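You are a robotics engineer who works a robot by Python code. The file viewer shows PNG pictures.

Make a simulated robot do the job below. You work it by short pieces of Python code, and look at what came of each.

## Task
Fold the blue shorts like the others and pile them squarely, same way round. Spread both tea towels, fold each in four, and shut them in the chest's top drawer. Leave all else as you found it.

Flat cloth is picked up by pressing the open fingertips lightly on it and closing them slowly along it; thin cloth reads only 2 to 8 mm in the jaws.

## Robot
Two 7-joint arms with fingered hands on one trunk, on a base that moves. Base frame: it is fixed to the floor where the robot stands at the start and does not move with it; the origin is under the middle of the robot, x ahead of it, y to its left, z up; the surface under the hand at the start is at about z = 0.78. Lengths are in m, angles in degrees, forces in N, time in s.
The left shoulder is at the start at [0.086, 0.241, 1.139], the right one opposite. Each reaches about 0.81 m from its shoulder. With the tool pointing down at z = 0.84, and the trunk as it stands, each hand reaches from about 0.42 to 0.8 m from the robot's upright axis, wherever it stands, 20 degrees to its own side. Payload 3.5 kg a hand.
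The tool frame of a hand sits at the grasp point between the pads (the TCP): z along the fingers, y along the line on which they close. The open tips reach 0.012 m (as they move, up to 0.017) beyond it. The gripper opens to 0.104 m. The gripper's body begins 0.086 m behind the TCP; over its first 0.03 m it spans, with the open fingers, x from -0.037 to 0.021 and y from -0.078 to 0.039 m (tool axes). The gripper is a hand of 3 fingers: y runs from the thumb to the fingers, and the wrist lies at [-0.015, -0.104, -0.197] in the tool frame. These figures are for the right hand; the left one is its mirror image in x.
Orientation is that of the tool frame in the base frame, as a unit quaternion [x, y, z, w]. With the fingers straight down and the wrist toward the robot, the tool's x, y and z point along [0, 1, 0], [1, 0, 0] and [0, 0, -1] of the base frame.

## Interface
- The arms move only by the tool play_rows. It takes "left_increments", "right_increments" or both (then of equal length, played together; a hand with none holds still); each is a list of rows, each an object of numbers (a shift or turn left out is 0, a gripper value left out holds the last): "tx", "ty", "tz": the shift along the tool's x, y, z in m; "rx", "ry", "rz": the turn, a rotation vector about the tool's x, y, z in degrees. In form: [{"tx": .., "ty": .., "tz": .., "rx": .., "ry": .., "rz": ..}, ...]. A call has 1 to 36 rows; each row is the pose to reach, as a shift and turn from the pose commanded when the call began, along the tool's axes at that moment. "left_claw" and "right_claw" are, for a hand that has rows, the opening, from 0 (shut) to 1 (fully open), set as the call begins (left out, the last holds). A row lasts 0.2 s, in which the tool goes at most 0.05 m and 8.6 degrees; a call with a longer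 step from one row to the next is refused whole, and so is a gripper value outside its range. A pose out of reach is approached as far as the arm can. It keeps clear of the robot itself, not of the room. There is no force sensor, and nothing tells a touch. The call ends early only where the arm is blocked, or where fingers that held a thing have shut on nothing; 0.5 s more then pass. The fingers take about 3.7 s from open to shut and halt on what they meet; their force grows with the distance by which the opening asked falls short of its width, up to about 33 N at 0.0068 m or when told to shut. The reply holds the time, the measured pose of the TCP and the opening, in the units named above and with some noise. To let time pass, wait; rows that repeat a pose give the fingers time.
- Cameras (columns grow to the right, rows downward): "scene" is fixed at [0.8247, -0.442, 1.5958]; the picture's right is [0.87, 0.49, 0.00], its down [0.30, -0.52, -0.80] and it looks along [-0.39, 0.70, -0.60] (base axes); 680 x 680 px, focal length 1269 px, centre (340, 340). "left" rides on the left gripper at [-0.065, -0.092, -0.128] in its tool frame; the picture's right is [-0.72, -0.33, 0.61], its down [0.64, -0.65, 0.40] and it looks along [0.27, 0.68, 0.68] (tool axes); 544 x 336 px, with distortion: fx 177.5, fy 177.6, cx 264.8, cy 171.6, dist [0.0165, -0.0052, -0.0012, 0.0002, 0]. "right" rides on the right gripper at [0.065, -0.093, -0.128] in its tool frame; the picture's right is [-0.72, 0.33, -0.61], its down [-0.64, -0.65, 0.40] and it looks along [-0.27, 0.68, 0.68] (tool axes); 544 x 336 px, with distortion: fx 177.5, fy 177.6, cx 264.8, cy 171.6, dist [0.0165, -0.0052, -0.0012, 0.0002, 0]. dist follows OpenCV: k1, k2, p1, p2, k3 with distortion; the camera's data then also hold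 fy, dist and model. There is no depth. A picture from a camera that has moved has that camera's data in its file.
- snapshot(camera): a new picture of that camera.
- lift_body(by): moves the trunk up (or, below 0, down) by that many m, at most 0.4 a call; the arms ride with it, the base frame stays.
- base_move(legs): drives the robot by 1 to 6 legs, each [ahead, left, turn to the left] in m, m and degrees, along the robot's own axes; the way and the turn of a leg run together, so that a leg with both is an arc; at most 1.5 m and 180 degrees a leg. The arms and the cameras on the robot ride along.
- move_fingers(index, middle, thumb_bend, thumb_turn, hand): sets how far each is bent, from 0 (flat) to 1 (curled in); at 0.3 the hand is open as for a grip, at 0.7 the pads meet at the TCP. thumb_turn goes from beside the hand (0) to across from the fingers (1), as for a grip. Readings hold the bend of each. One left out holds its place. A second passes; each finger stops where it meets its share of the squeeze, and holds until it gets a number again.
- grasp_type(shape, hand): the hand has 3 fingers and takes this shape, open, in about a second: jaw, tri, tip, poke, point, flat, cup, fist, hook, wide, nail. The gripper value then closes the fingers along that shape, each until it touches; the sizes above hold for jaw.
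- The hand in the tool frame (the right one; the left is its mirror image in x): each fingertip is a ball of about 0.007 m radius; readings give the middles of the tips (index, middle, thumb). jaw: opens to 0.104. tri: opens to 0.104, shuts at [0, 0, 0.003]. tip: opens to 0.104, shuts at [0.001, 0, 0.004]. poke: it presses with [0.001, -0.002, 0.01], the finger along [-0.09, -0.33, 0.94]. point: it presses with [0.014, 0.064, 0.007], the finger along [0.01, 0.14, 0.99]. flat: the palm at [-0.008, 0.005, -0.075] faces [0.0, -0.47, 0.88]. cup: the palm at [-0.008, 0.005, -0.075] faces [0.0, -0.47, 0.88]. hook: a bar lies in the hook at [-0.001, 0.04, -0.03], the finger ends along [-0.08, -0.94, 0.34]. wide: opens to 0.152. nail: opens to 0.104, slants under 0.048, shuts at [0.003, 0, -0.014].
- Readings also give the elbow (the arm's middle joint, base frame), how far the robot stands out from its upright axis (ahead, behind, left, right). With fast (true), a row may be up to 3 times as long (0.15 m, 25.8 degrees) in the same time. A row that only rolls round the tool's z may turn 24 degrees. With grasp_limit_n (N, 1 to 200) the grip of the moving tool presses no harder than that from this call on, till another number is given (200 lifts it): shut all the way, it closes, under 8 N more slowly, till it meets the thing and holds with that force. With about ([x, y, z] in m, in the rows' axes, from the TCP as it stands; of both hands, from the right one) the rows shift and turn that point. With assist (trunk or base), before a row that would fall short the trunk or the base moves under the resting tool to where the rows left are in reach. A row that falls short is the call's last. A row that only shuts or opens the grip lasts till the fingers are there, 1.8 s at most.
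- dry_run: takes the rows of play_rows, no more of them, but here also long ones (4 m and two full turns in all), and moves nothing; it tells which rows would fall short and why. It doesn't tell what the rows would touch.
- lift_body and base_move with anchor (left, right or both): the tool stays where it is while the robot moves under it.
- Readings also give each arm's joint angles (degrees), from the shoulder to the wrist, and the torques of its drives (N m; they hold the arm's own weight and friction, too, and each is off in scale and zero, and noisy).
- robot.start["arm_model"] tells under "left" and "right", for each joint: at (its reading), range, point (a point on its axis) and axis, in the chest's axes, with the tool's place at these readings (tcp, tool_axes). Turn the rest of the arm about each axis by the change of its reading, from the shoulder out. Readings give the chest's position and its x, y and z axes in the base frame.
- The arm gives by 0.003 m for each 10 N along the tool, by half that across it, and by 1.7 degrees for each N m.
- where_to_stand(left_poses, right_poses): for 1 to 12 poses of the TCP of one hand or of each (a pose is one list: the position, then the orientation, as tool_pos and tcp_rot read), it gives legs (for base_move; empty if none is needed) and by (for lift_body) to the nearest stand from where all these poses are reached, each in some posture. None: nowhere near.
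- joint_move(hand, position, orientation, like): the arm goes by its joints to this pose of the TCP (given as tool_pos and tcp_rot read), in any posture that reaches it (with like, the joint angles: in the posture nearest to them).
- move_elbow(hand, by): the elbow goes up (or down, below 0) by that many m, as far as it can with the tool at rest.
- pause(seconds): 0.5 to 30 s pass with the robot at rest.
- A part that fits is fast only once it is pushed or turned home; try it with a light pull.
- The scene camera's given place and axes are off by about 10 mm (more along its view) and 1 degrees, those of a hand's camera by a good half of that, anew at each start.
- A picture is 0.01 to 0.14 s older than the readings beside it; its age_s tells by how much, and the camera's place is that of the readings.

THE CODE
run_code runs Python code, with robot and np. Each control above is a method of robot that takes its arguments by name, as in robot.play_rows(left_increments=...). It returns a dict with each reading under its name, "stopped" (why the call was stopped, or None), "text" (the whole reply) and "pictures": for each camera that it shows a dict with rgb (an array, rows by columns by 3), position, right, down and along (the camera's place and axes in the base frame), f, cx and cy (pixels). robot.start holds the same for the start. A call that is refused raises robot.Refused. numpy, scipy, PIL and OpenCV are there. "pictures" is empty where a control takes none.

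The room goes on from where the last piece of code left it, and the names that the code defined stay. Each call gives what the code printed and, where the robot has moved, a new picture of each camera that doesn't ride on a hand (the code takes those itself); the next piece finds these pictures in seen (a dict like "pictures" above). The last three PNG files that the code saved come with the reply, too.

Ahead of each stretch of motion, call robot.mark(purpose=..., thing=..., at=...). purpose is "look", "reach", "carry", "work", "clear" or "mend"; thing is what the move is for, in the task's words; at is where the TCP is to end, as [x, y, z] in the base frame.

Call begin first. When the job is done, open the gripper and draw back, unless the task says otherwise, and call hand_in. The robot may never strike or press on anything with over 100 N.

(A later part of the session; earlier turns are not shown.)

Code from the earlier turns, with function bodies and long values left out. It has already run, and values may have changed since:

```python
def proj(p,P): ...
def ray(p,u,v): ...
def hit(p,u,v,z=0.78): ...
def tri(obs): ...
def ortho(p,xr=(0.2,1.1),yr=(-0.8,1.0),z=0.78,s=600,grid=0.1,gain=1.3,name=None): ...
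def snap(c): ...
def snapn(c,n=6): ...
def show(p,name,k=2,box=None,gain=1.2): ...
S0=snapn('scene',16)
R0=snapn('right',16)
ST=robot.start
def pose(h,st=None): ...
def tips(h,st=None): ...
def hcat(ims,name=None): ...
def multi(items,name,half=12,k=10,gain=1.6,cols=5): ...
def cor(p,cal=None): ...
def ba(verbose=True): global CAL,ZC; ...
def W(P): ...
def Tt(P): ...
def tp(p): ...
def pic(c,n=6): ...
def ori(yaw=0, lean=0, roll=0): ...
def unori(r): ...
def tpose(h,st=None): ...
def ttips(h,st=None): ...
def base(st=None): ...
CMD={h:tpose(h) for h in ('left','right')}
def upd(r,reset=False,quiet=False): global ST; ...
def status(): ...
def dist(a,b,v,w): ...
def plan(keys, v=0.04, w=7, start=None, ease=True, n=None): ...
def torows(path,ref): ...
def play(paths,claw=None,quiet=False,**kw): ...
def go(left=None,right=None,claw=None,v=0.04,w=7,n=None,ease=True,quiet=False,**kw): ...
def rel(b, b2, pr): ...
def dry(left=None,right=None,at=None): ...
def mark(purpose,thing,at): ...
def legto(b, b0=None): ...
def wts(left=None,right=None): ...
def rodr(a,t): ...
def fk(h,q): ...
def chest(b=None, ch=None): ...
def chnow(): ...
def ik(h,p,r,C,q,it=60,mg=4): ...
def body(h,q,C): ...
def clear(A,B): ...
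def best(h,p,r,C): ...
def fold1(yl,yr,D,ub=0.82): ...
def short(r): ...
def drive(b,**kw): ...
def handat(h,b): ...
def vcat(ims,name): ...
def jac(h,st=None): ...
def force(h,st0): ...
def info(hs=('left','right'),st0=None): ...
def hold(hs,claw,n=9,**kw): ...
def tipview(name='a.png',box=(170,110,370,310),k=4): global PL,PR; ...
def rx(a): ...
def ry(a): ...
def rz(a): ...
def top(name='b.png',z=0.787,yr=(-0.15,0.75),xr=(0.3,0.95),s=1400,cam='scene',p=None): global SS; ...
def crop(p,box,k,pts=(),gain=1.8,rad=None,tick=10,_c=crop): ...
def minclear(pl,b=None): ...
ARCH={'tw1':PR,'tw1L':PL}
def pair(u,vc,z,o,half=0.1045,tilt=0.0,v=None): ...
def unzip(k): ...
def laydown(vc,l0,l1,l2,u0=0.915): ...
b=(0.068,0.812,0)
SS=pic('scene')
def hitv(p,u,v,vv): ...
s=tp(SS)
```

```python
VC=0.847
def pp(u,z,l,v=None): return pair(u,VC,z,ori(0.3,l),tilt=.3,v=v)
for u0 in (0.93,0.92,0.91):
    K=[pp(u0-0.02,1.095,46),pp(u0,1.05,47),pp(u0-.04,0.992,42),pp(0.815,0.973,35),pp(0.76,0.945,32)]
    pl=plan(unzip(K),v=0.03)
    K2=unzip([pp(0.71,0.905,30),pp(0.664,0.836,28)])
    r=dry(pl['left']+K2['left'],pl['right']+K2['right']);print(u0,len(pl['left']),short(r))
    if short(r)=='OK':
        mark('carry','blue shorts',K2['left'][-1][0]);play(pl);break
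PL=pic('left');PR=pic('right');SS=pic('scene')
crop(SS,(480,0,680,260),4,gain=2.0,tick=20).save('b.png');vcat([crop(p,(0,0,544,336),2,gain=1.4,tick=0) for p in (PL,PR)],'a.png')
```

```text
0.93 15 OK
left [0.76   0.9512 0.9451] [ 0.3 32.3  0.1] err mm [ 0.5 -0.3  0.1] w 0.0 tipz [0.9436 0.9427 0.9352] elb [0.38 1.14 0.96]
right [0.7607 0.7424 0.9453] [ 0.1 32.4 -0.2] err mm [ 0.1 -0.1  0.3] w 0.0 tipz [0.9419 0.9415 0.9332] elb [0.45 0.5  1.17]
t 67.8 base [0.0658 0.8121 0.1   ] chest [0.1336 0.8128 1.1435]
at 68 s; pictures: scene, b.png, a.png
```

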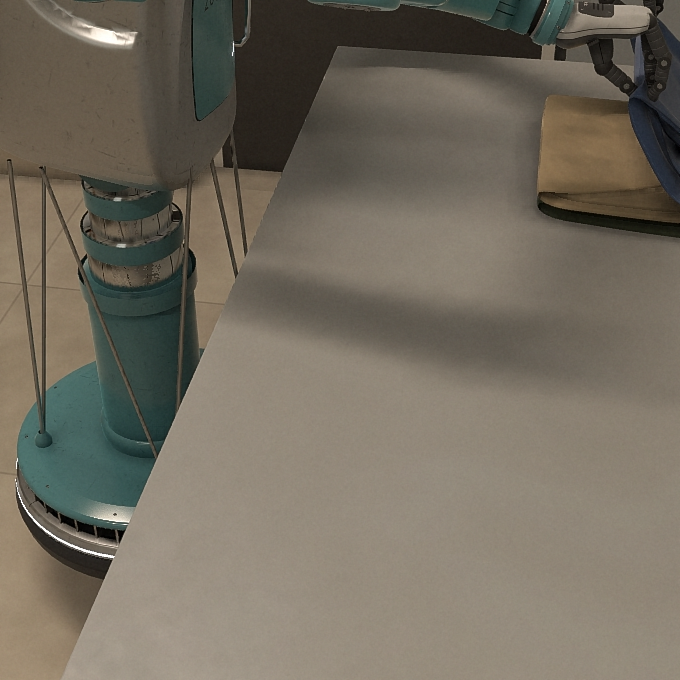

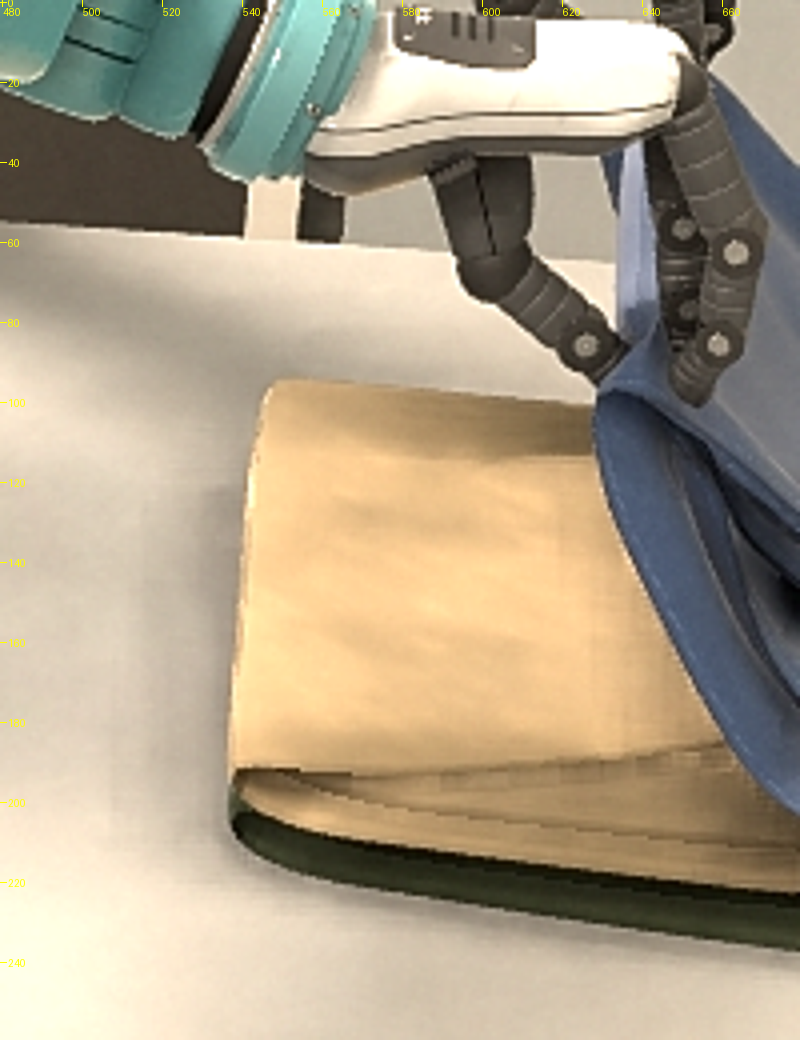

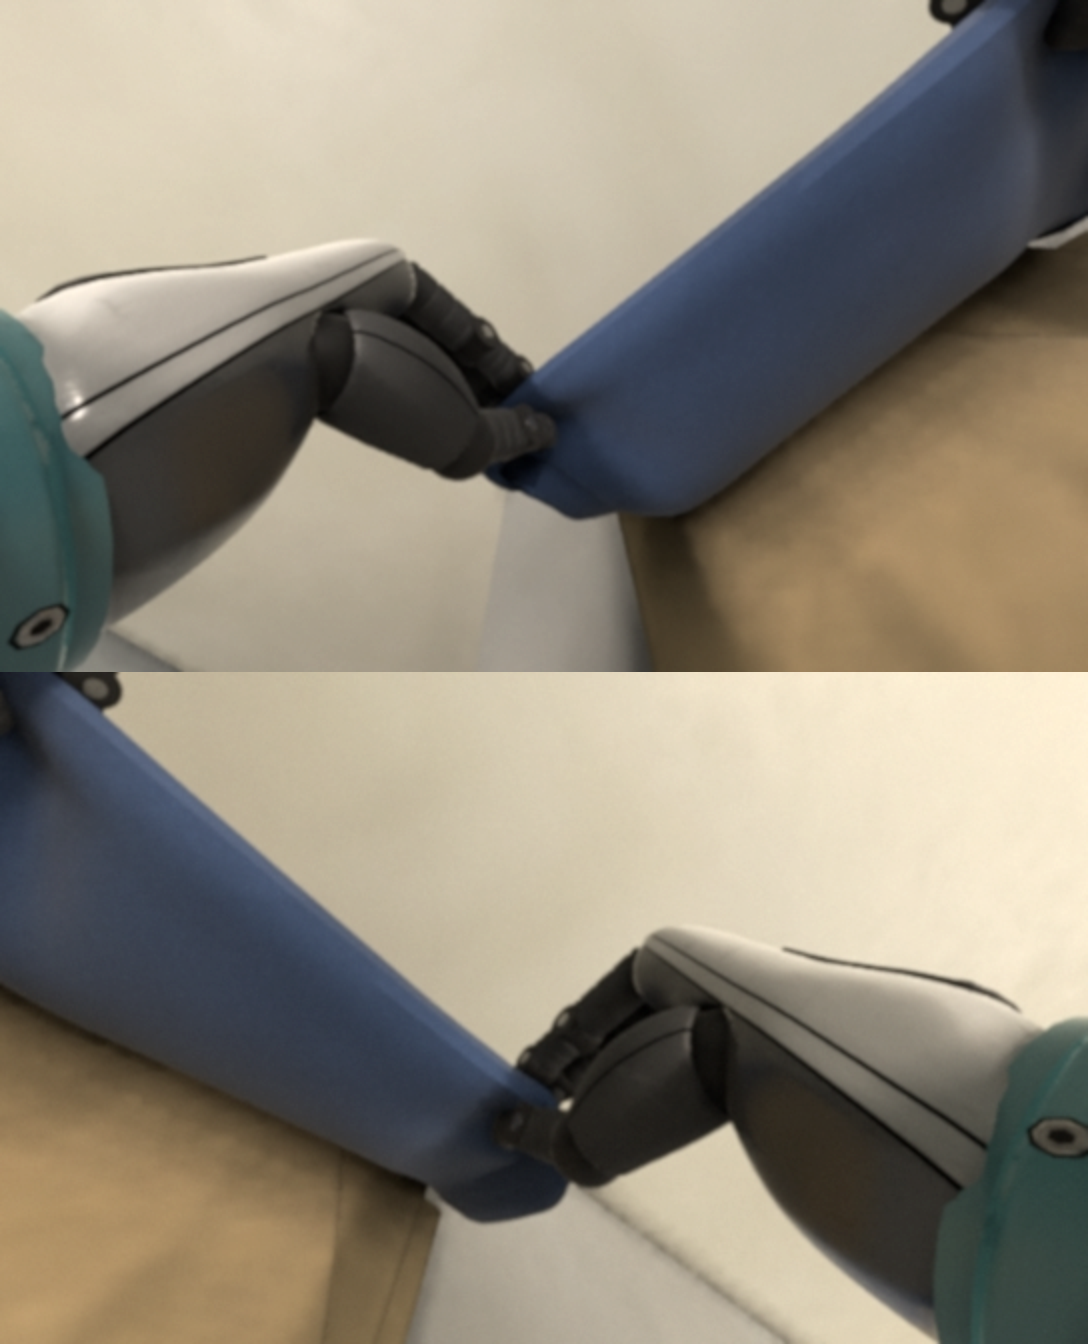

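```python
for z in (0.803,0.808,0.813):
    print(z,'left edge L',hit(tp(PL),311,262,z),hit(tp(PL),324.5,335,z),'scene',hit(tp(S0),600,98,z),hit(tp(S0),670,104,z))
    print('   top right edge R',hit(tp(PR),170,248,z),hit(tp(PR),165,335,z),'scene',hit(tp(S0),620,190.5,z),hit(tp(S0),679,182.5,z),'outer',hit(tp(PR),220,270,z),hit(tp(S0),679,222,z))
```

```text
0.803 left edge L [0.8187 0.9947 0.803 ] [0.7302 0.998  0.803 ] scene [0.7132 1.0068 0.803 ] [0.8101 1.0038 0.803 ]
   top right edge R [0.8057 0.7712 0.803 ] [0.724  0.7346 0.803 ] scene [0.7412 0.7471 0.803 ] [0.8145 0.7799 0.803 ] outer [0.817  0.6919 0.803 ] [0.811  0.6824 0.803 ]
0.808 left edge L [0.8134 0.9919 0.808 ] [0.7272 0.9951 0.808 ] scene [0.7128 0.9963 0.808 ] [0.8091 0.9933 0.808 ]
   top right edge R [0.801  0.7722 0.808 ] [0.7213 0.7364 0.808 ] scene [0.7405 0.7382 0.808 ] [0.8134 0.7708 0.808 ] outer [0.812  0.6948 0.808 ] [0.81   0.6739 0.808 ]
0.813 left edge L [0.8081 0.989  0.813 ] [0.7242 0.9922 0.813 ] scene [0.7123 0.9858 0.813 ] [0.808  0.9828 0.813 ]
   top right edge R [0.7963 0.7731 0.813 ] [0.7186 0.7382 0.813 ] scene [0.7399 0.7293 0.813 ] [0.8124 0.7617 0.813 ] outer [0.807  0.6977 0.813 ] [0.8089 0.6654 0.813 ]
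at 68 s; pictures: none, as the robot has not moved
```

```python
VC=0.844
K=[pp(0.708,0.903,30),pp(0.660,0.836,28)]
mark('carry','blue shorts',K[-1][0][0])
play(plan(unzip(K),v=0.025))
PL=pic('left');PR=pic('right');SS=pic('scene')
crop(SS,(480,40,680,260),5,gain=2.0,tick=20).save('b.png');vcat([crop(p,(0,0,544,336),2,gain=1.4,tick=0) for p in (PL,PR)],'a.png')
```

```text
left [0.6595 0.9481 0.8365] [ 0.1 28.2 -0.2] err mm [ 0.  -0.4  0.5] w 0.0 tipz [0.8348 0.8325 0.8267] elb [0.3  1.17 0.9 ]
right [0.6609 0.7391 0.837 ] [ 0.1 28.2 -0.3] err mm [ 0.3 -0.4  1. ] w 0.0 tipz [0.8346 0.8332 0.8261] elb [0.45 0.54 1.17]
t 70.2 base [0.0658 0.8121 0.1   ] chest [0.1334 0.8126 1.1438]
at 70 s; pictures: scene, b.png, a.png
```

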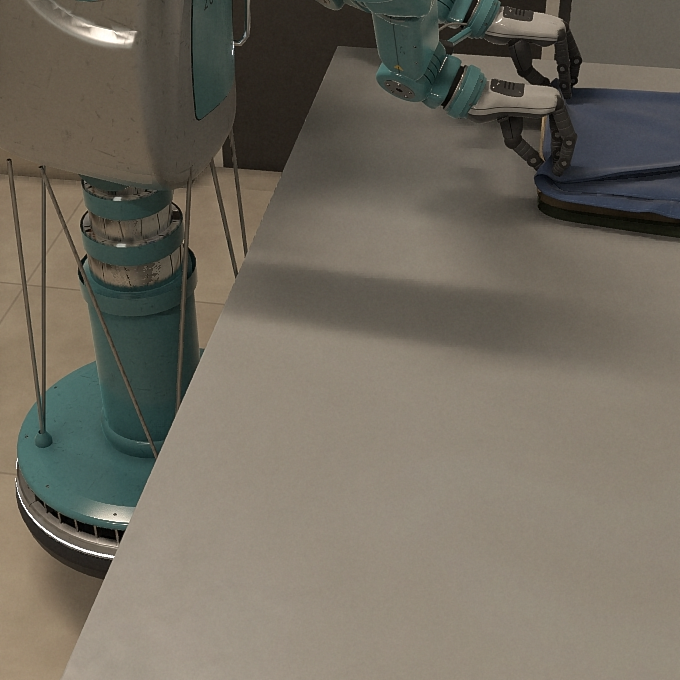

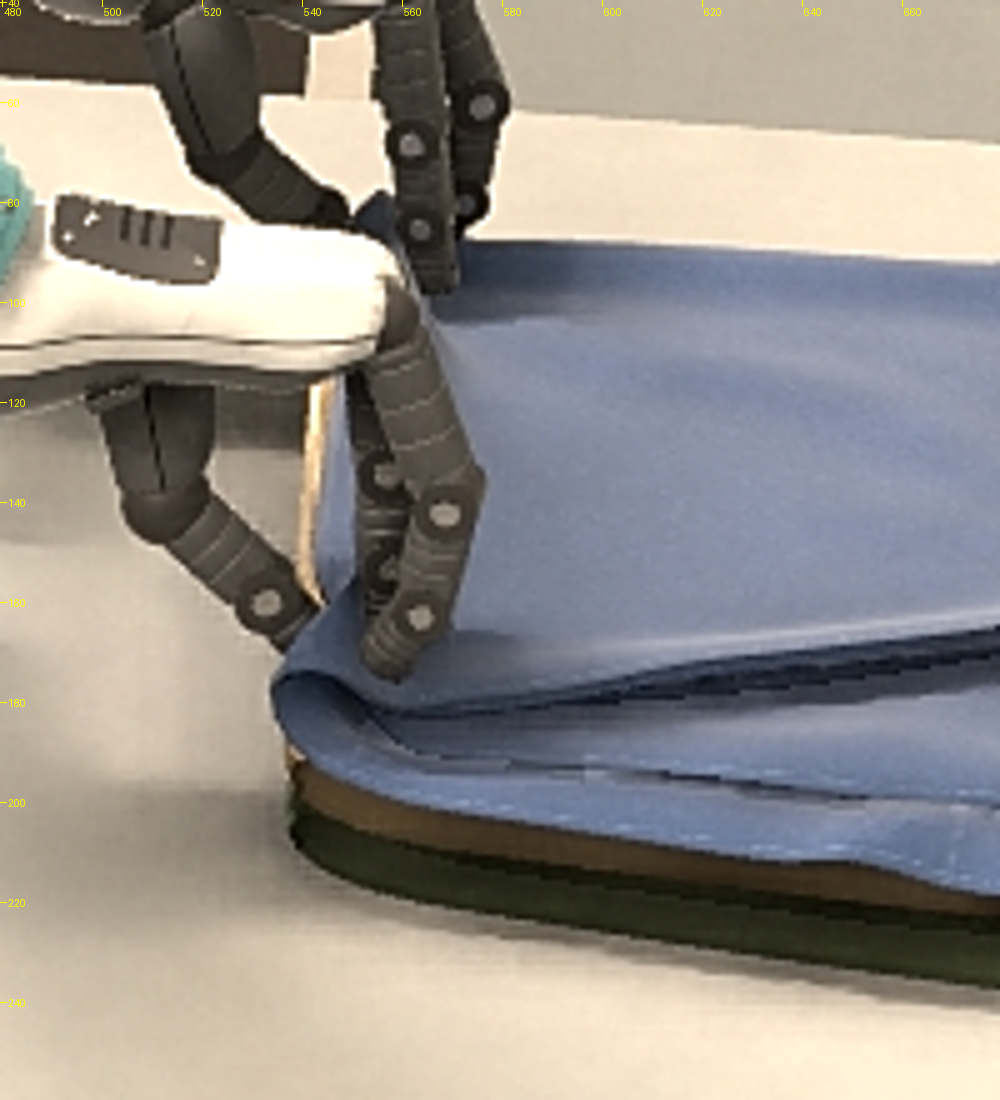

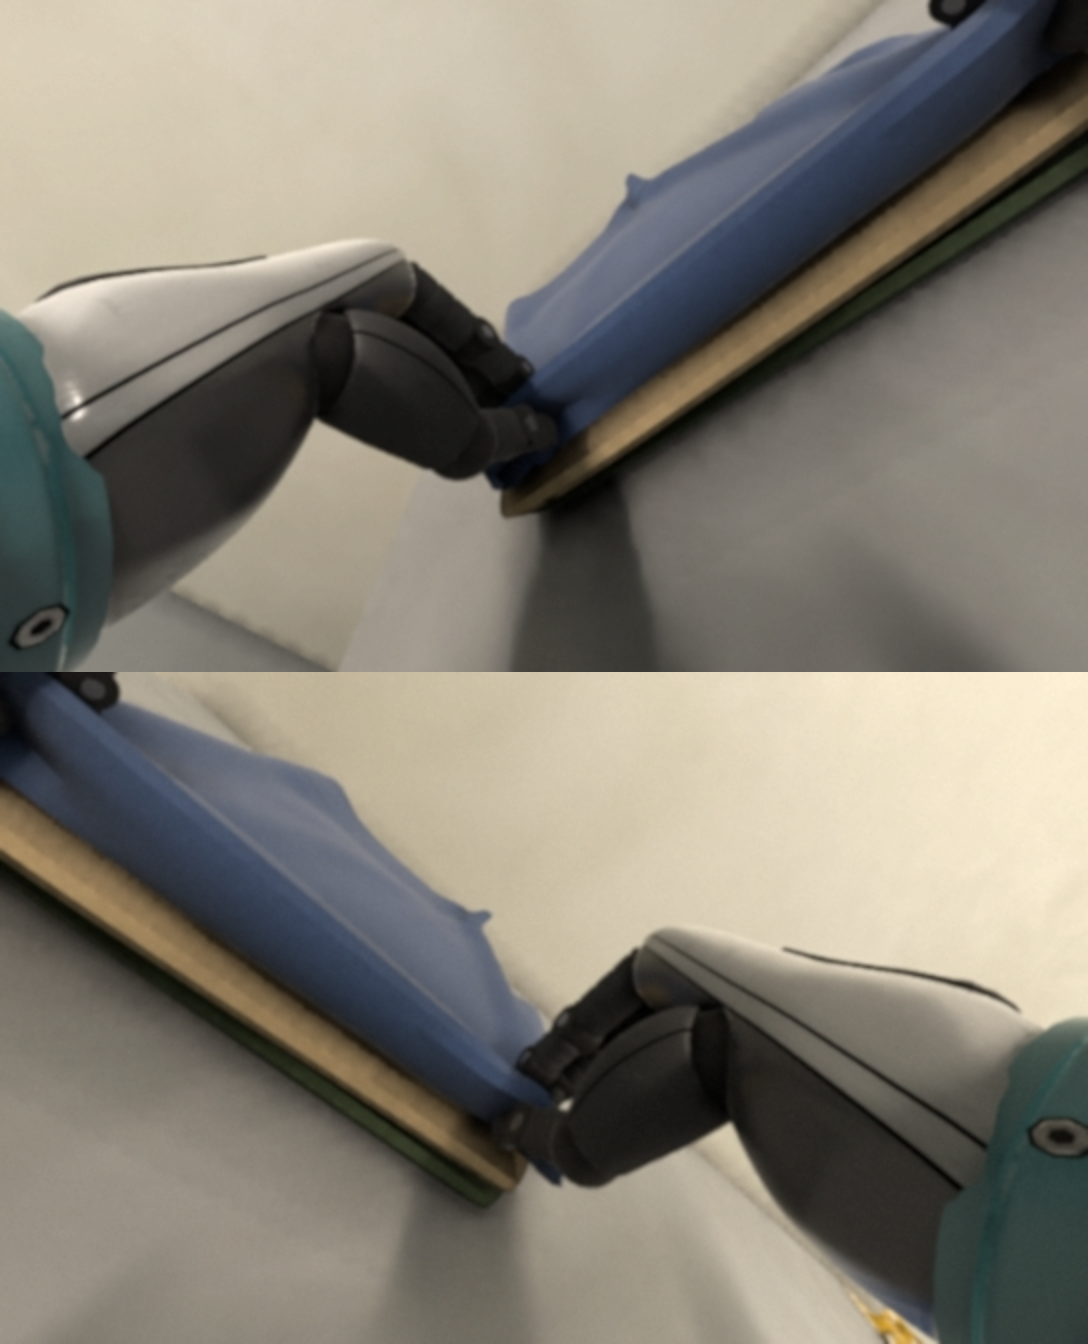

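```python
mark('clear','blue shorts',(0.62,0.96,1.0))
K=[pp(0.635,0.872,24,v=0.02),pair(0.615,VC,1.0,ori(0,5),half=.115)]
pl=plan(unzip(K),v=0.035)
for h in pl: pl[h]=[CMD[h]]*5+pl[h]
r=dry(pl['left'],pl['right']);print(short(r))
if short(r)=='OK':
    play(pl,claw={'left':.5,'right':.5})
    PL=pic('left');PR=pic('right');SS=pic('scene')
    crop(SS,(480,40,680,260),5,gain=2.0,tick=20).save('b.png');vcat([crop(p,(0,0,544,336),2,gain=1.4,tick=0) for p in (PL,PR)],'a.png')
    hcat([top(None,yr=(0.62,1.08),xr=(0.58,1.0),z=.817,p=p,s=1500) for p in (PL,PR)],'c.png')
```

```text
OK
left [0.6138 0.9586 1.0006] [ 0.   4.9 -0.2] err mm [-1.2 -0.4  0.6] w 0.0522 tipz [0.999  0.9995 0.9944] elb [0.4  1.15 0.99]
right [0.6146 0.7294 1.0004] [0.  5.2 0. ] err mm [-0.4  0.4  0.4] w 0.0522 tipz [0.9997 1.0002 0.9943] elb [0.39 0.48 1.3 ]
t 74.1 base [0.0658 0.8121 0.1   ] chest [0.1334 0.8127 1.1436]
at 74 s; pictures: scene, b.png, a.png, c.png
```

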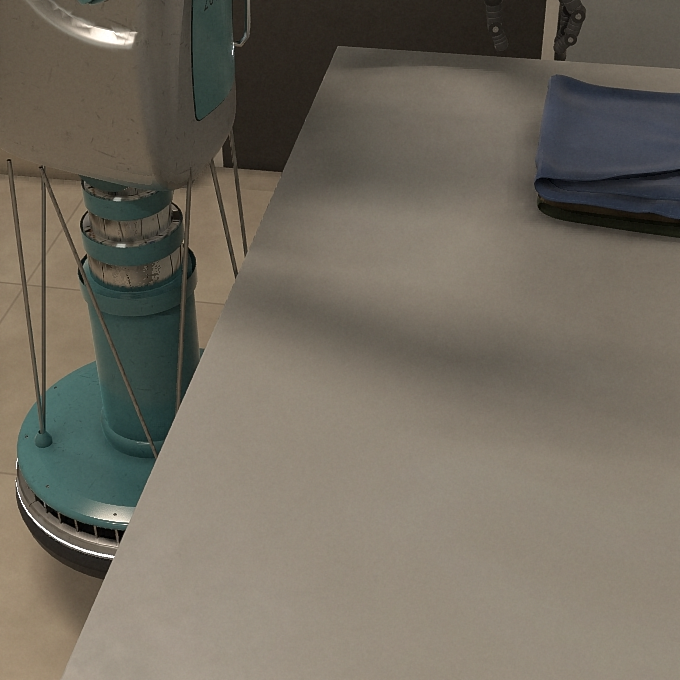

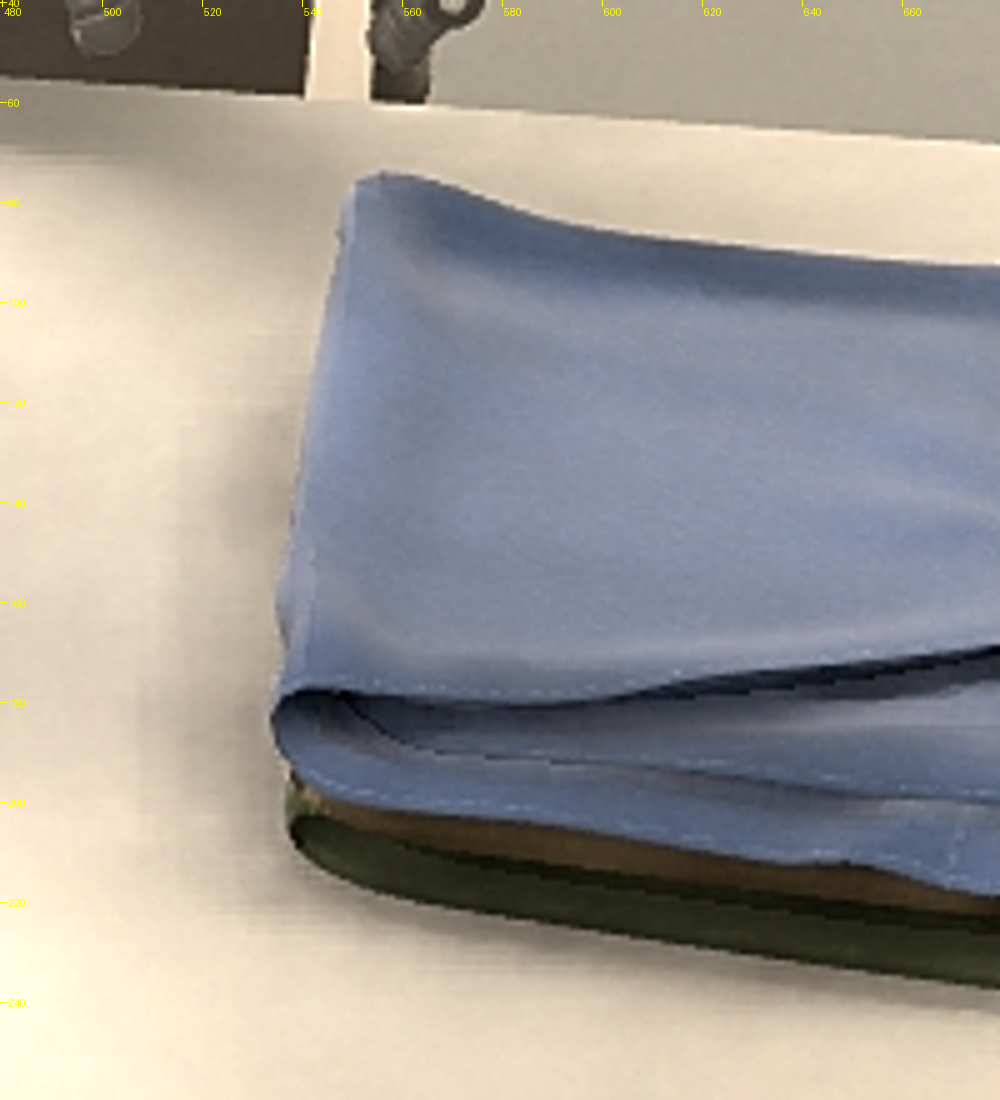

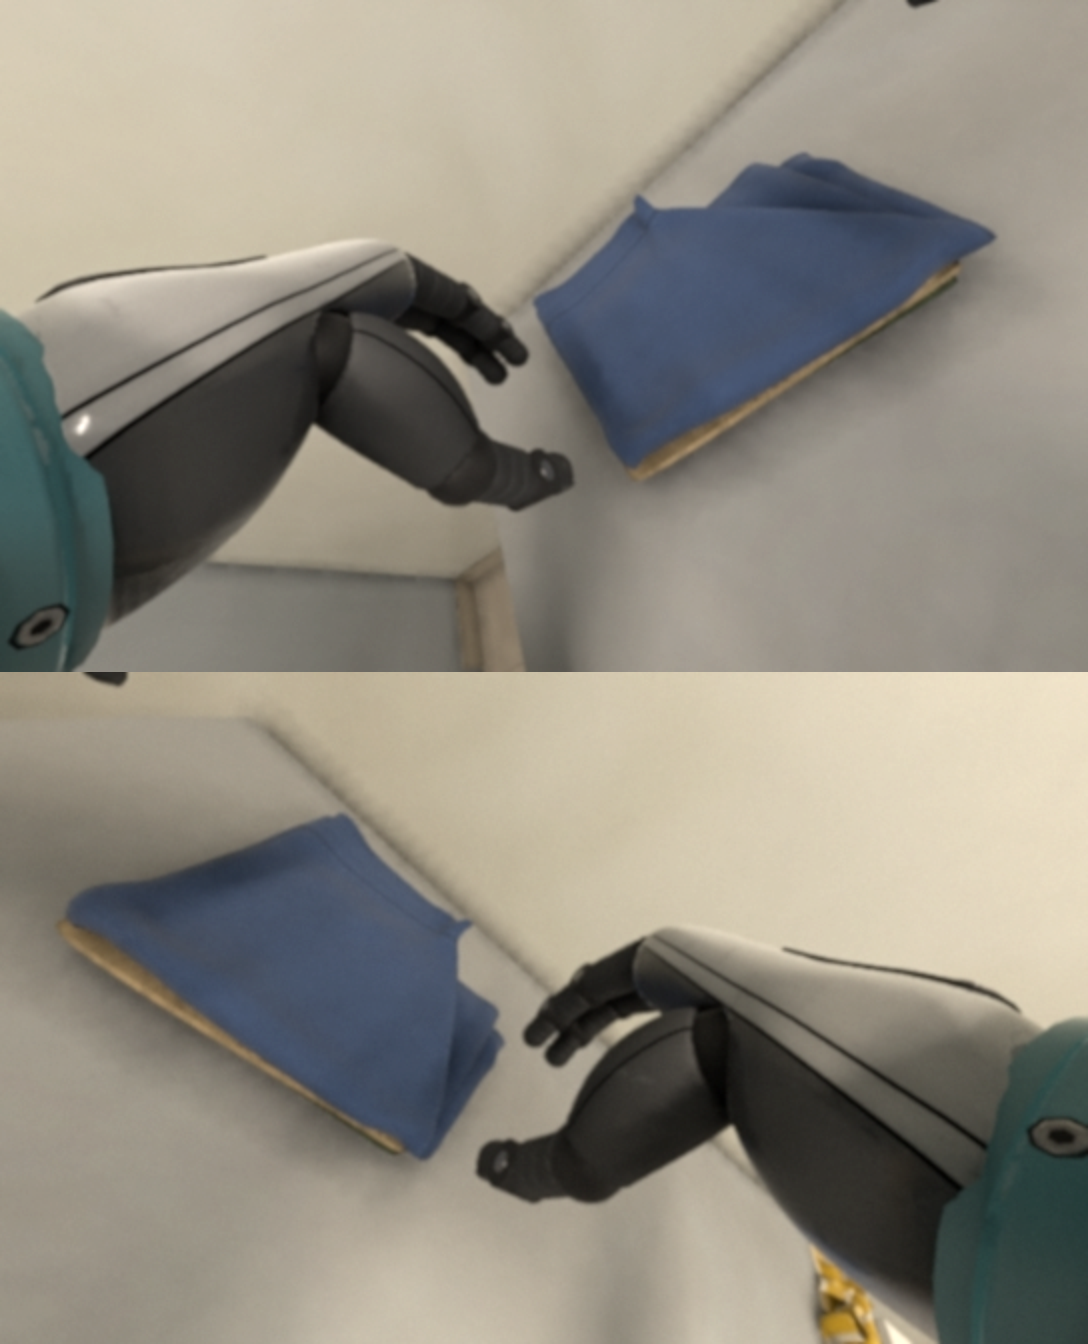

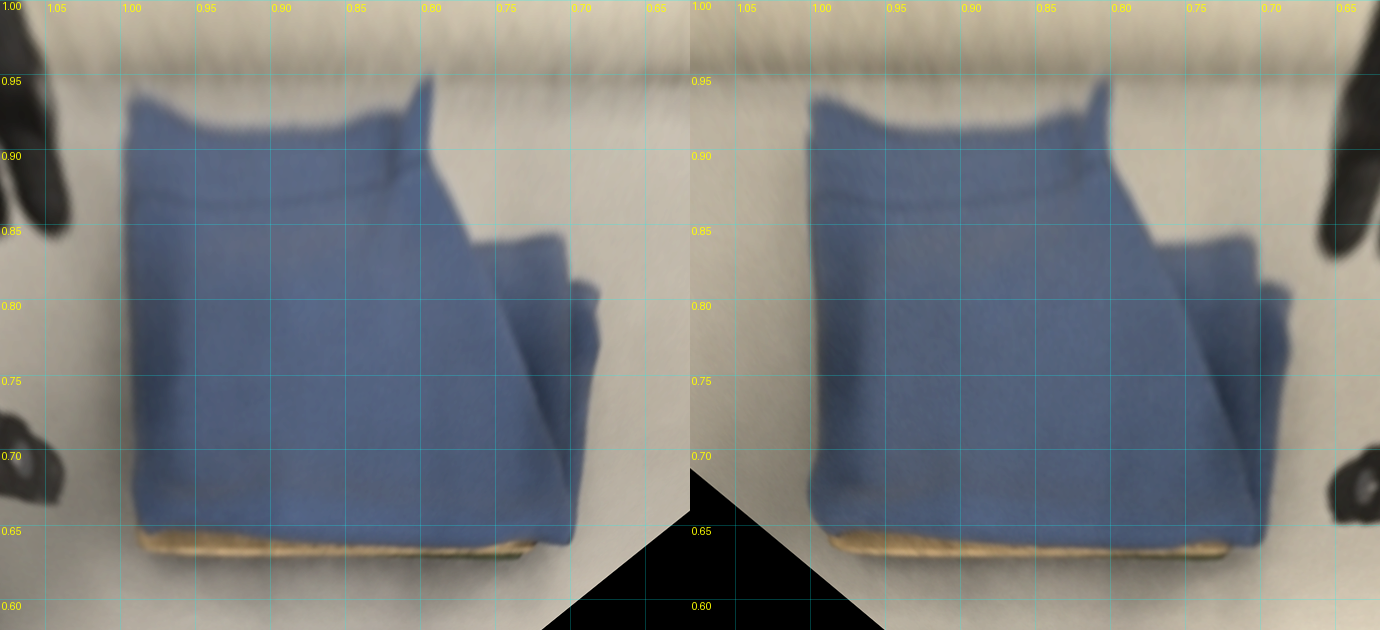

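```python
ARCH['pileL']=PL;ARCH['pileR']=PR
hcat([crop(PL,(300,85,345,125),14,gain=1.6,tick=5),crop(PR,(210,110,255,150),14,gain=1.6,tick=5)],'a.png')
print(tri([(tp(PL),318.5,97.5),(tp(PR),236,125)]),tri([(tp(PL),328.5,104.5),(tp(PR),228.5,133)]),tri([(tp(PL),267,149.5),(tp(PR),173,71)]))
```

```text
(array([0.9158, 0.8   , 0.8385]), [array([-0.2, -0.2]), array([-0.1,  0.2])]) (array([0.8692, 0.8007, 0.8376]), [array([-0.4, -0.4]), array([-0.3,  0.4])]) (array([0.9109, 0.985 , 0.8339]), [array([-0.2, -0.2]), array([-0.2,  0.3])])
at 74 s; pictures: a.png
```

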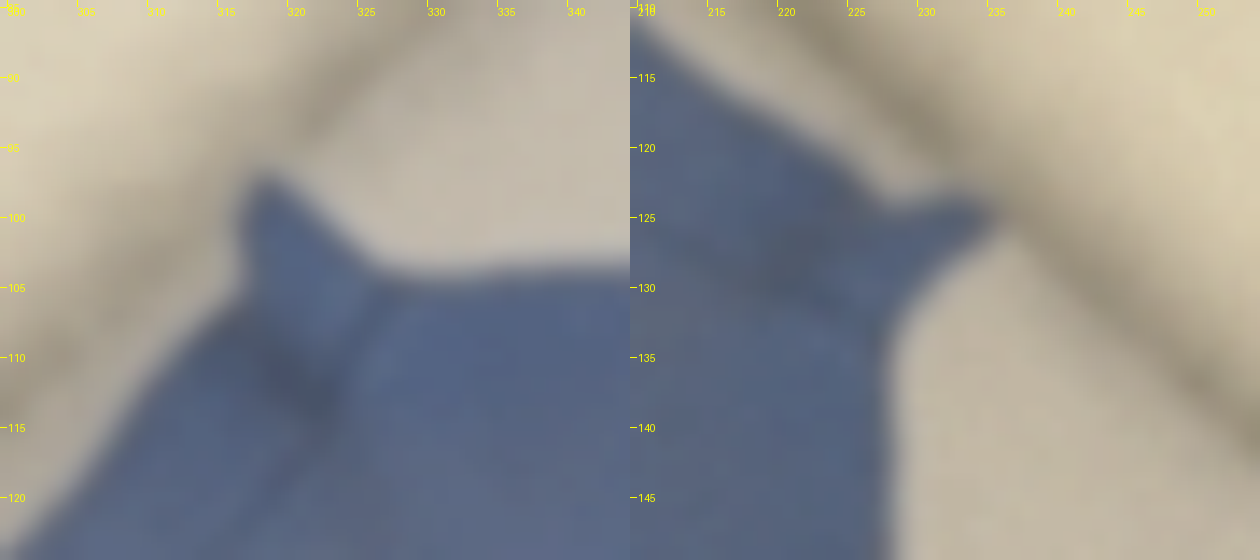

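```python
hcat([top(None,yr=(-0.5,-0.05),xr=(0.28,1.0),z=.79,p=p,s=1200) for p in (R0,ARCH['tw1'],ARCH['tw1L'])],'a.png')
for b in [(-0.05,0.15,-10),(-0.08,0.05,0),(-0.03,0.2,-15),(-0.1,0.0,0)]:
    k=[((0.42,-0.08,0.92),ori(-25)),((0.365,-0.135,0.79),ori(-45)),((0.45,-0.1,1.25),ori(0,30))]
    print(b,short(dry(None,k,at=b)))
```

```text
(-0.05, 0.15, -10) OK
(-0.08, 0.05, 0) OK
(-0.03, 0.2, -15) OK
(-0.1, 0.0, 0) OK
at 74 s; pictures: scene, a.png
```

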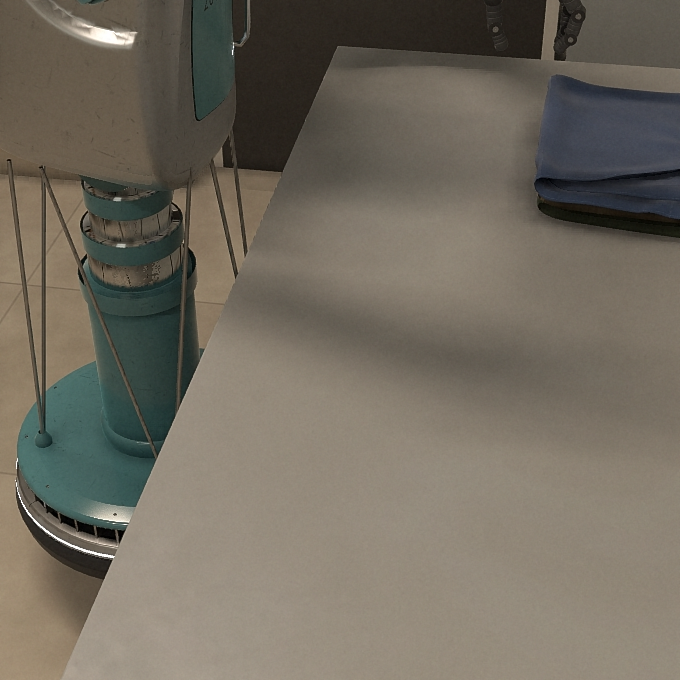

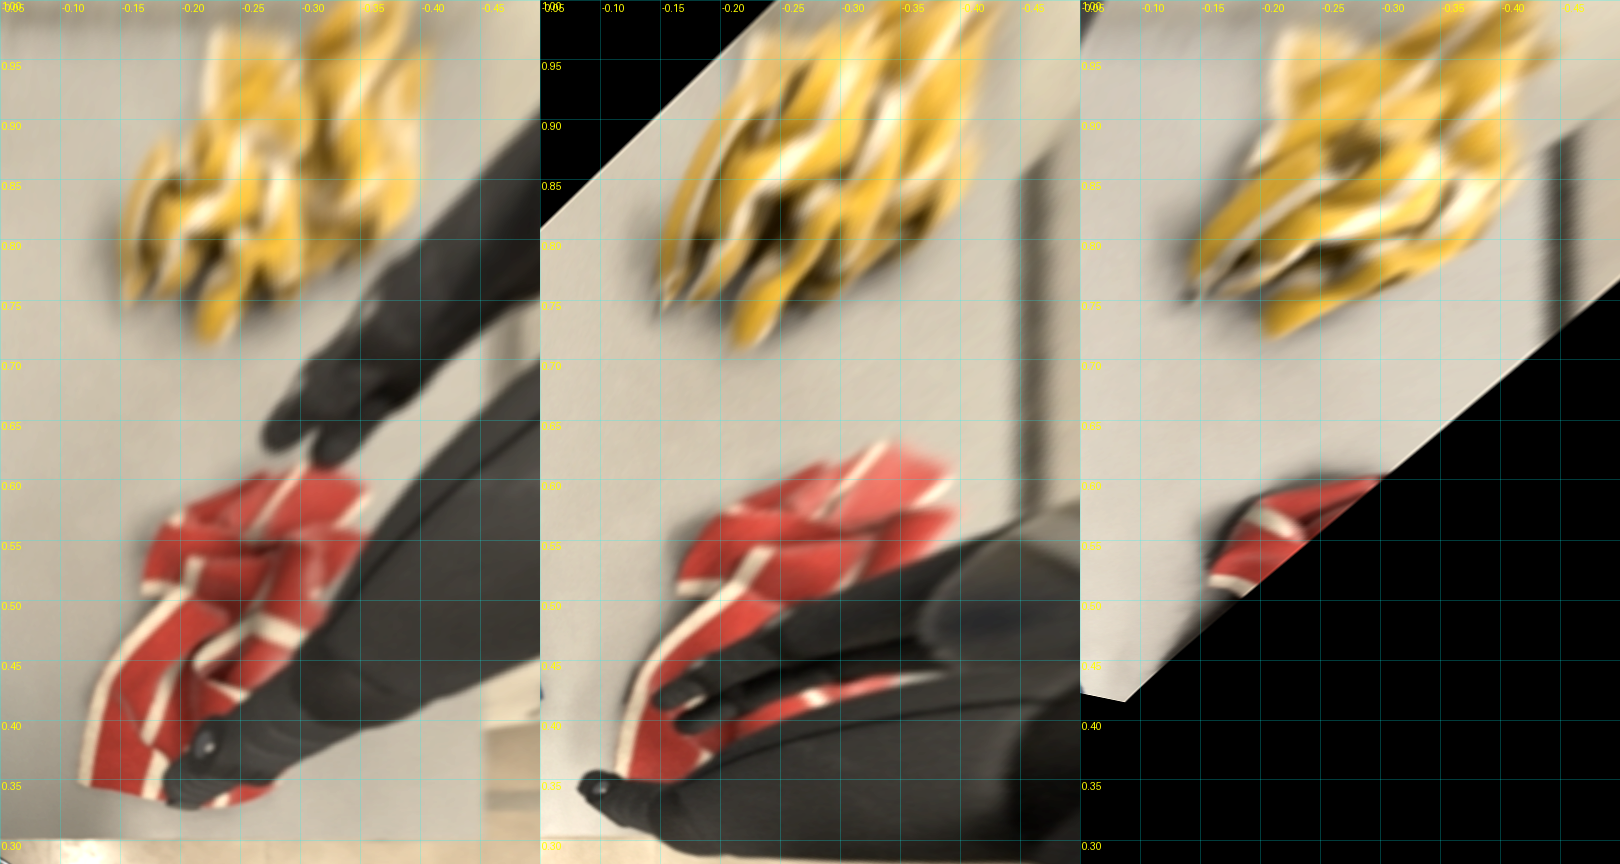

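```python
b=(-0.07,0.0,-10)
mark('reach','red tea towel',handat('right',b))
drive(b)
PL=pic('left',10);PR=pic('right',10);ARCH['r1L']=PL;ARCH['r1R']=PR
show(PL,'a.png',k=2.5,gain=1.3);show(PR,'b.png',k=2.5,gain=1.3)
hcat([top(None,yr=(-0.5,-0.05),xr=(0.28,1.0),z=.79,p=p,s=1400) for p in (PL,PR)],'c.png')
```

```text
left [0.5025 0.0685 1.0001] [-9.9  4.9 -0.1] err mm [0. 0. 0.] w 0.0522 tipz [0.9985 0.999  0.9939] elb [0.32 0.29 0.99]
right [ 0.4632 -0.1575  1.    ] [-10.    4.9  -0.1] err mm [0. 0. 0.] w 0.0522 tipz [0.9991 0.9997 0.9941] elb [ 0.2  -0.37  1.3 ]
t 78.6 base [ -0.0608   0.0203 -10.1   ] chest [0.0032 0.0076 1.1437]
clock: 78.6
at 79 s; pictures: scene, a.png, b.png, c.png
```

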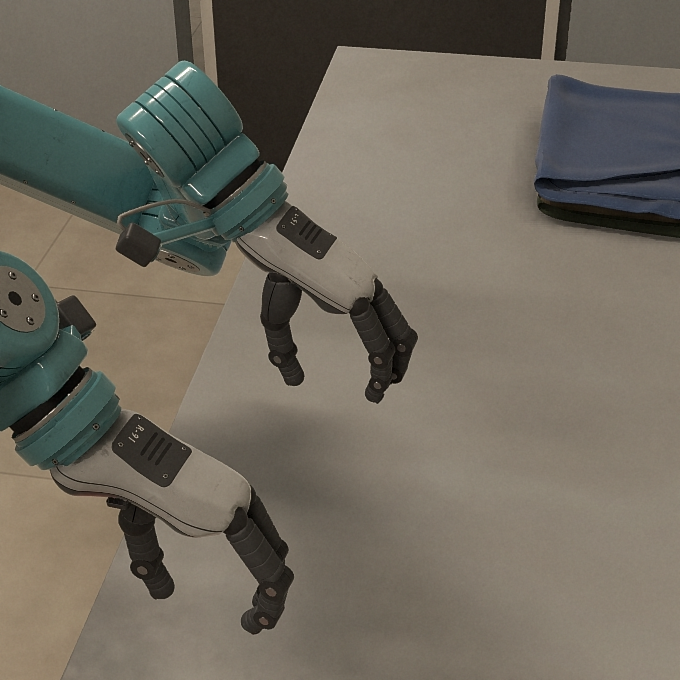

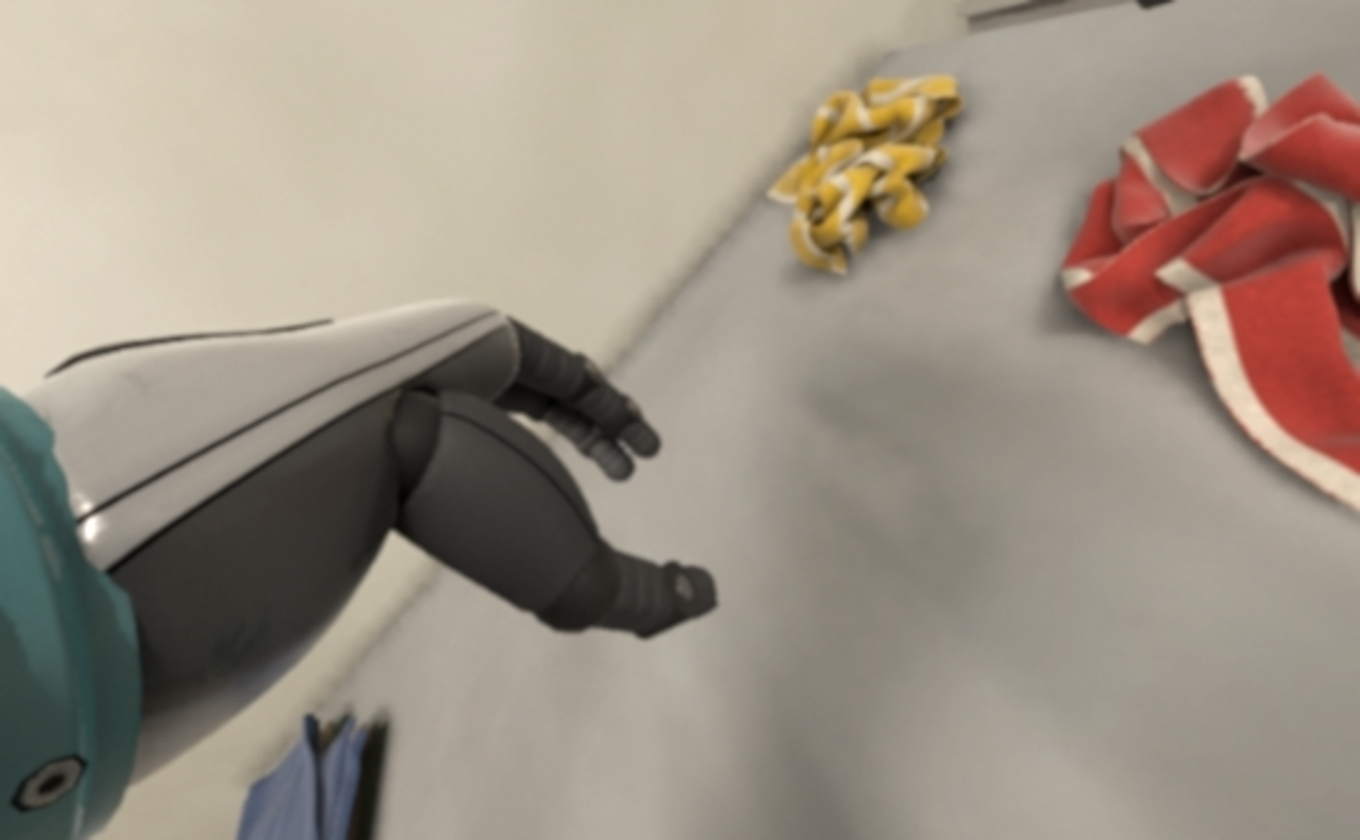

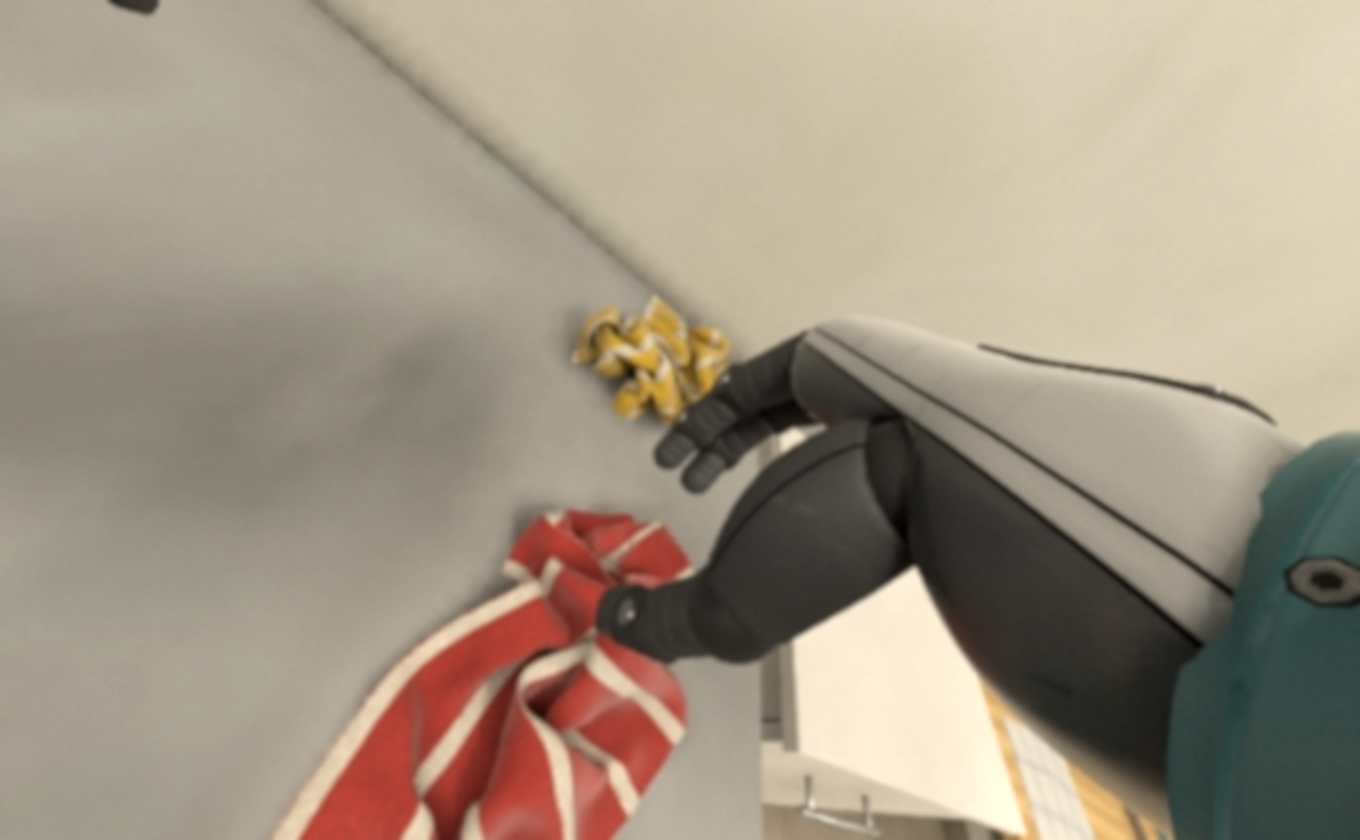

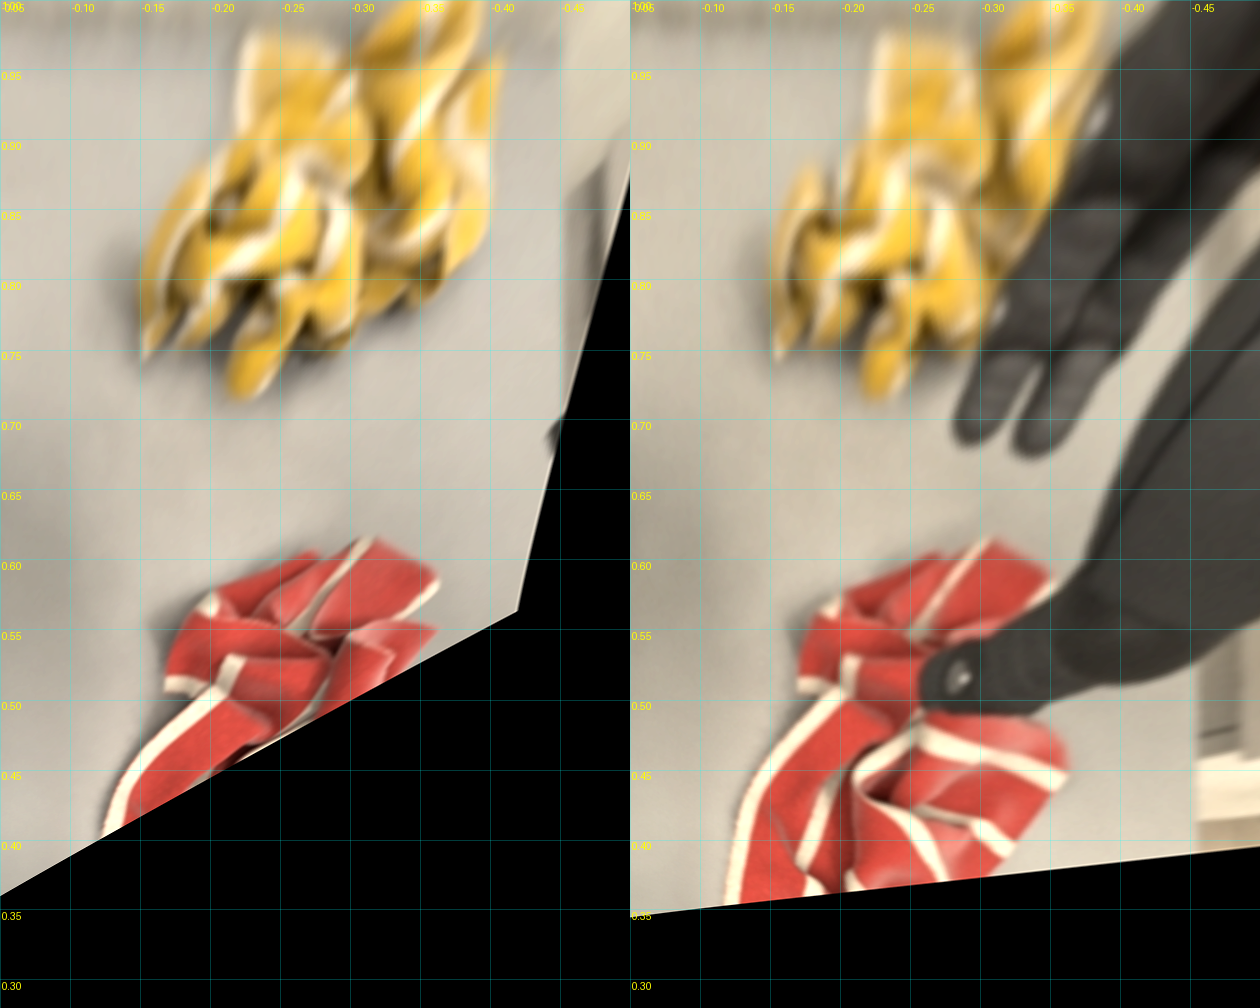

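```python
print(ST['left_joint angles'],ST['right_joint angles'])
o=ori(-42,1)
G=np.array([0.368,-0.137,0])
pl=plan({'right':[((0.39,-0.14,0.90),ori(-33,1)),(G+[0,0,.83],o)],'left':[((0.47,0.2,1.0),ori(-25,15)),((0.45,0.27,1.0),ori(-35,25))]})
lift=[(G+[0,0,.79],o),((0.42,-0.12,1.0),ori(-25,10)),((0.55,-0.02,1.38),ori(10,50))]
r=dry(pl['left']+[pl['left'][-1]]*3,pl['right']+lift);print(short(r),minclear(pl))
if short(r)=='OK':
    mark('reach','red tea towel',G+[0,0,.83]);play(pl,claw={'right':.4,'left':.6})
    PR=pic('right');show(PR,'a.png');top('b.png',yr=(-0.3,0.0),xr=(0.28,0.55),z=.781,p=PR,s=2500)
```

```text
[64.8, 21.8, -35.1, 116.8, 27.0, -112.2, 44.2] [137.6, 22.6, -124.2, 112.1, -109.9, 59.2, -83.4]
OK 0.063
left [0.45   0.2702 0.9995] [-35.   25.3  -0.1] err mm [-0.   0.2 -0.5] w 0.062 tipz [1.0128 1.0116 0.9795] elb [0.11 0.49 0.97]
right [ 0.3677 -0.1369  0.8301] [-42.    1.   -0.1] err mm [-0.3  0.1  0.1] w 0.0403 tipz [0.8265 0.8269 0.8264] elb [ 0.27 -0.32  1.16]
t 80.5 base [ -0.0609   0.02   -10.1   ] chest [0.0033 0.0075 1.1433]
at 80 s; pictures: scene, a.png, b.png
```

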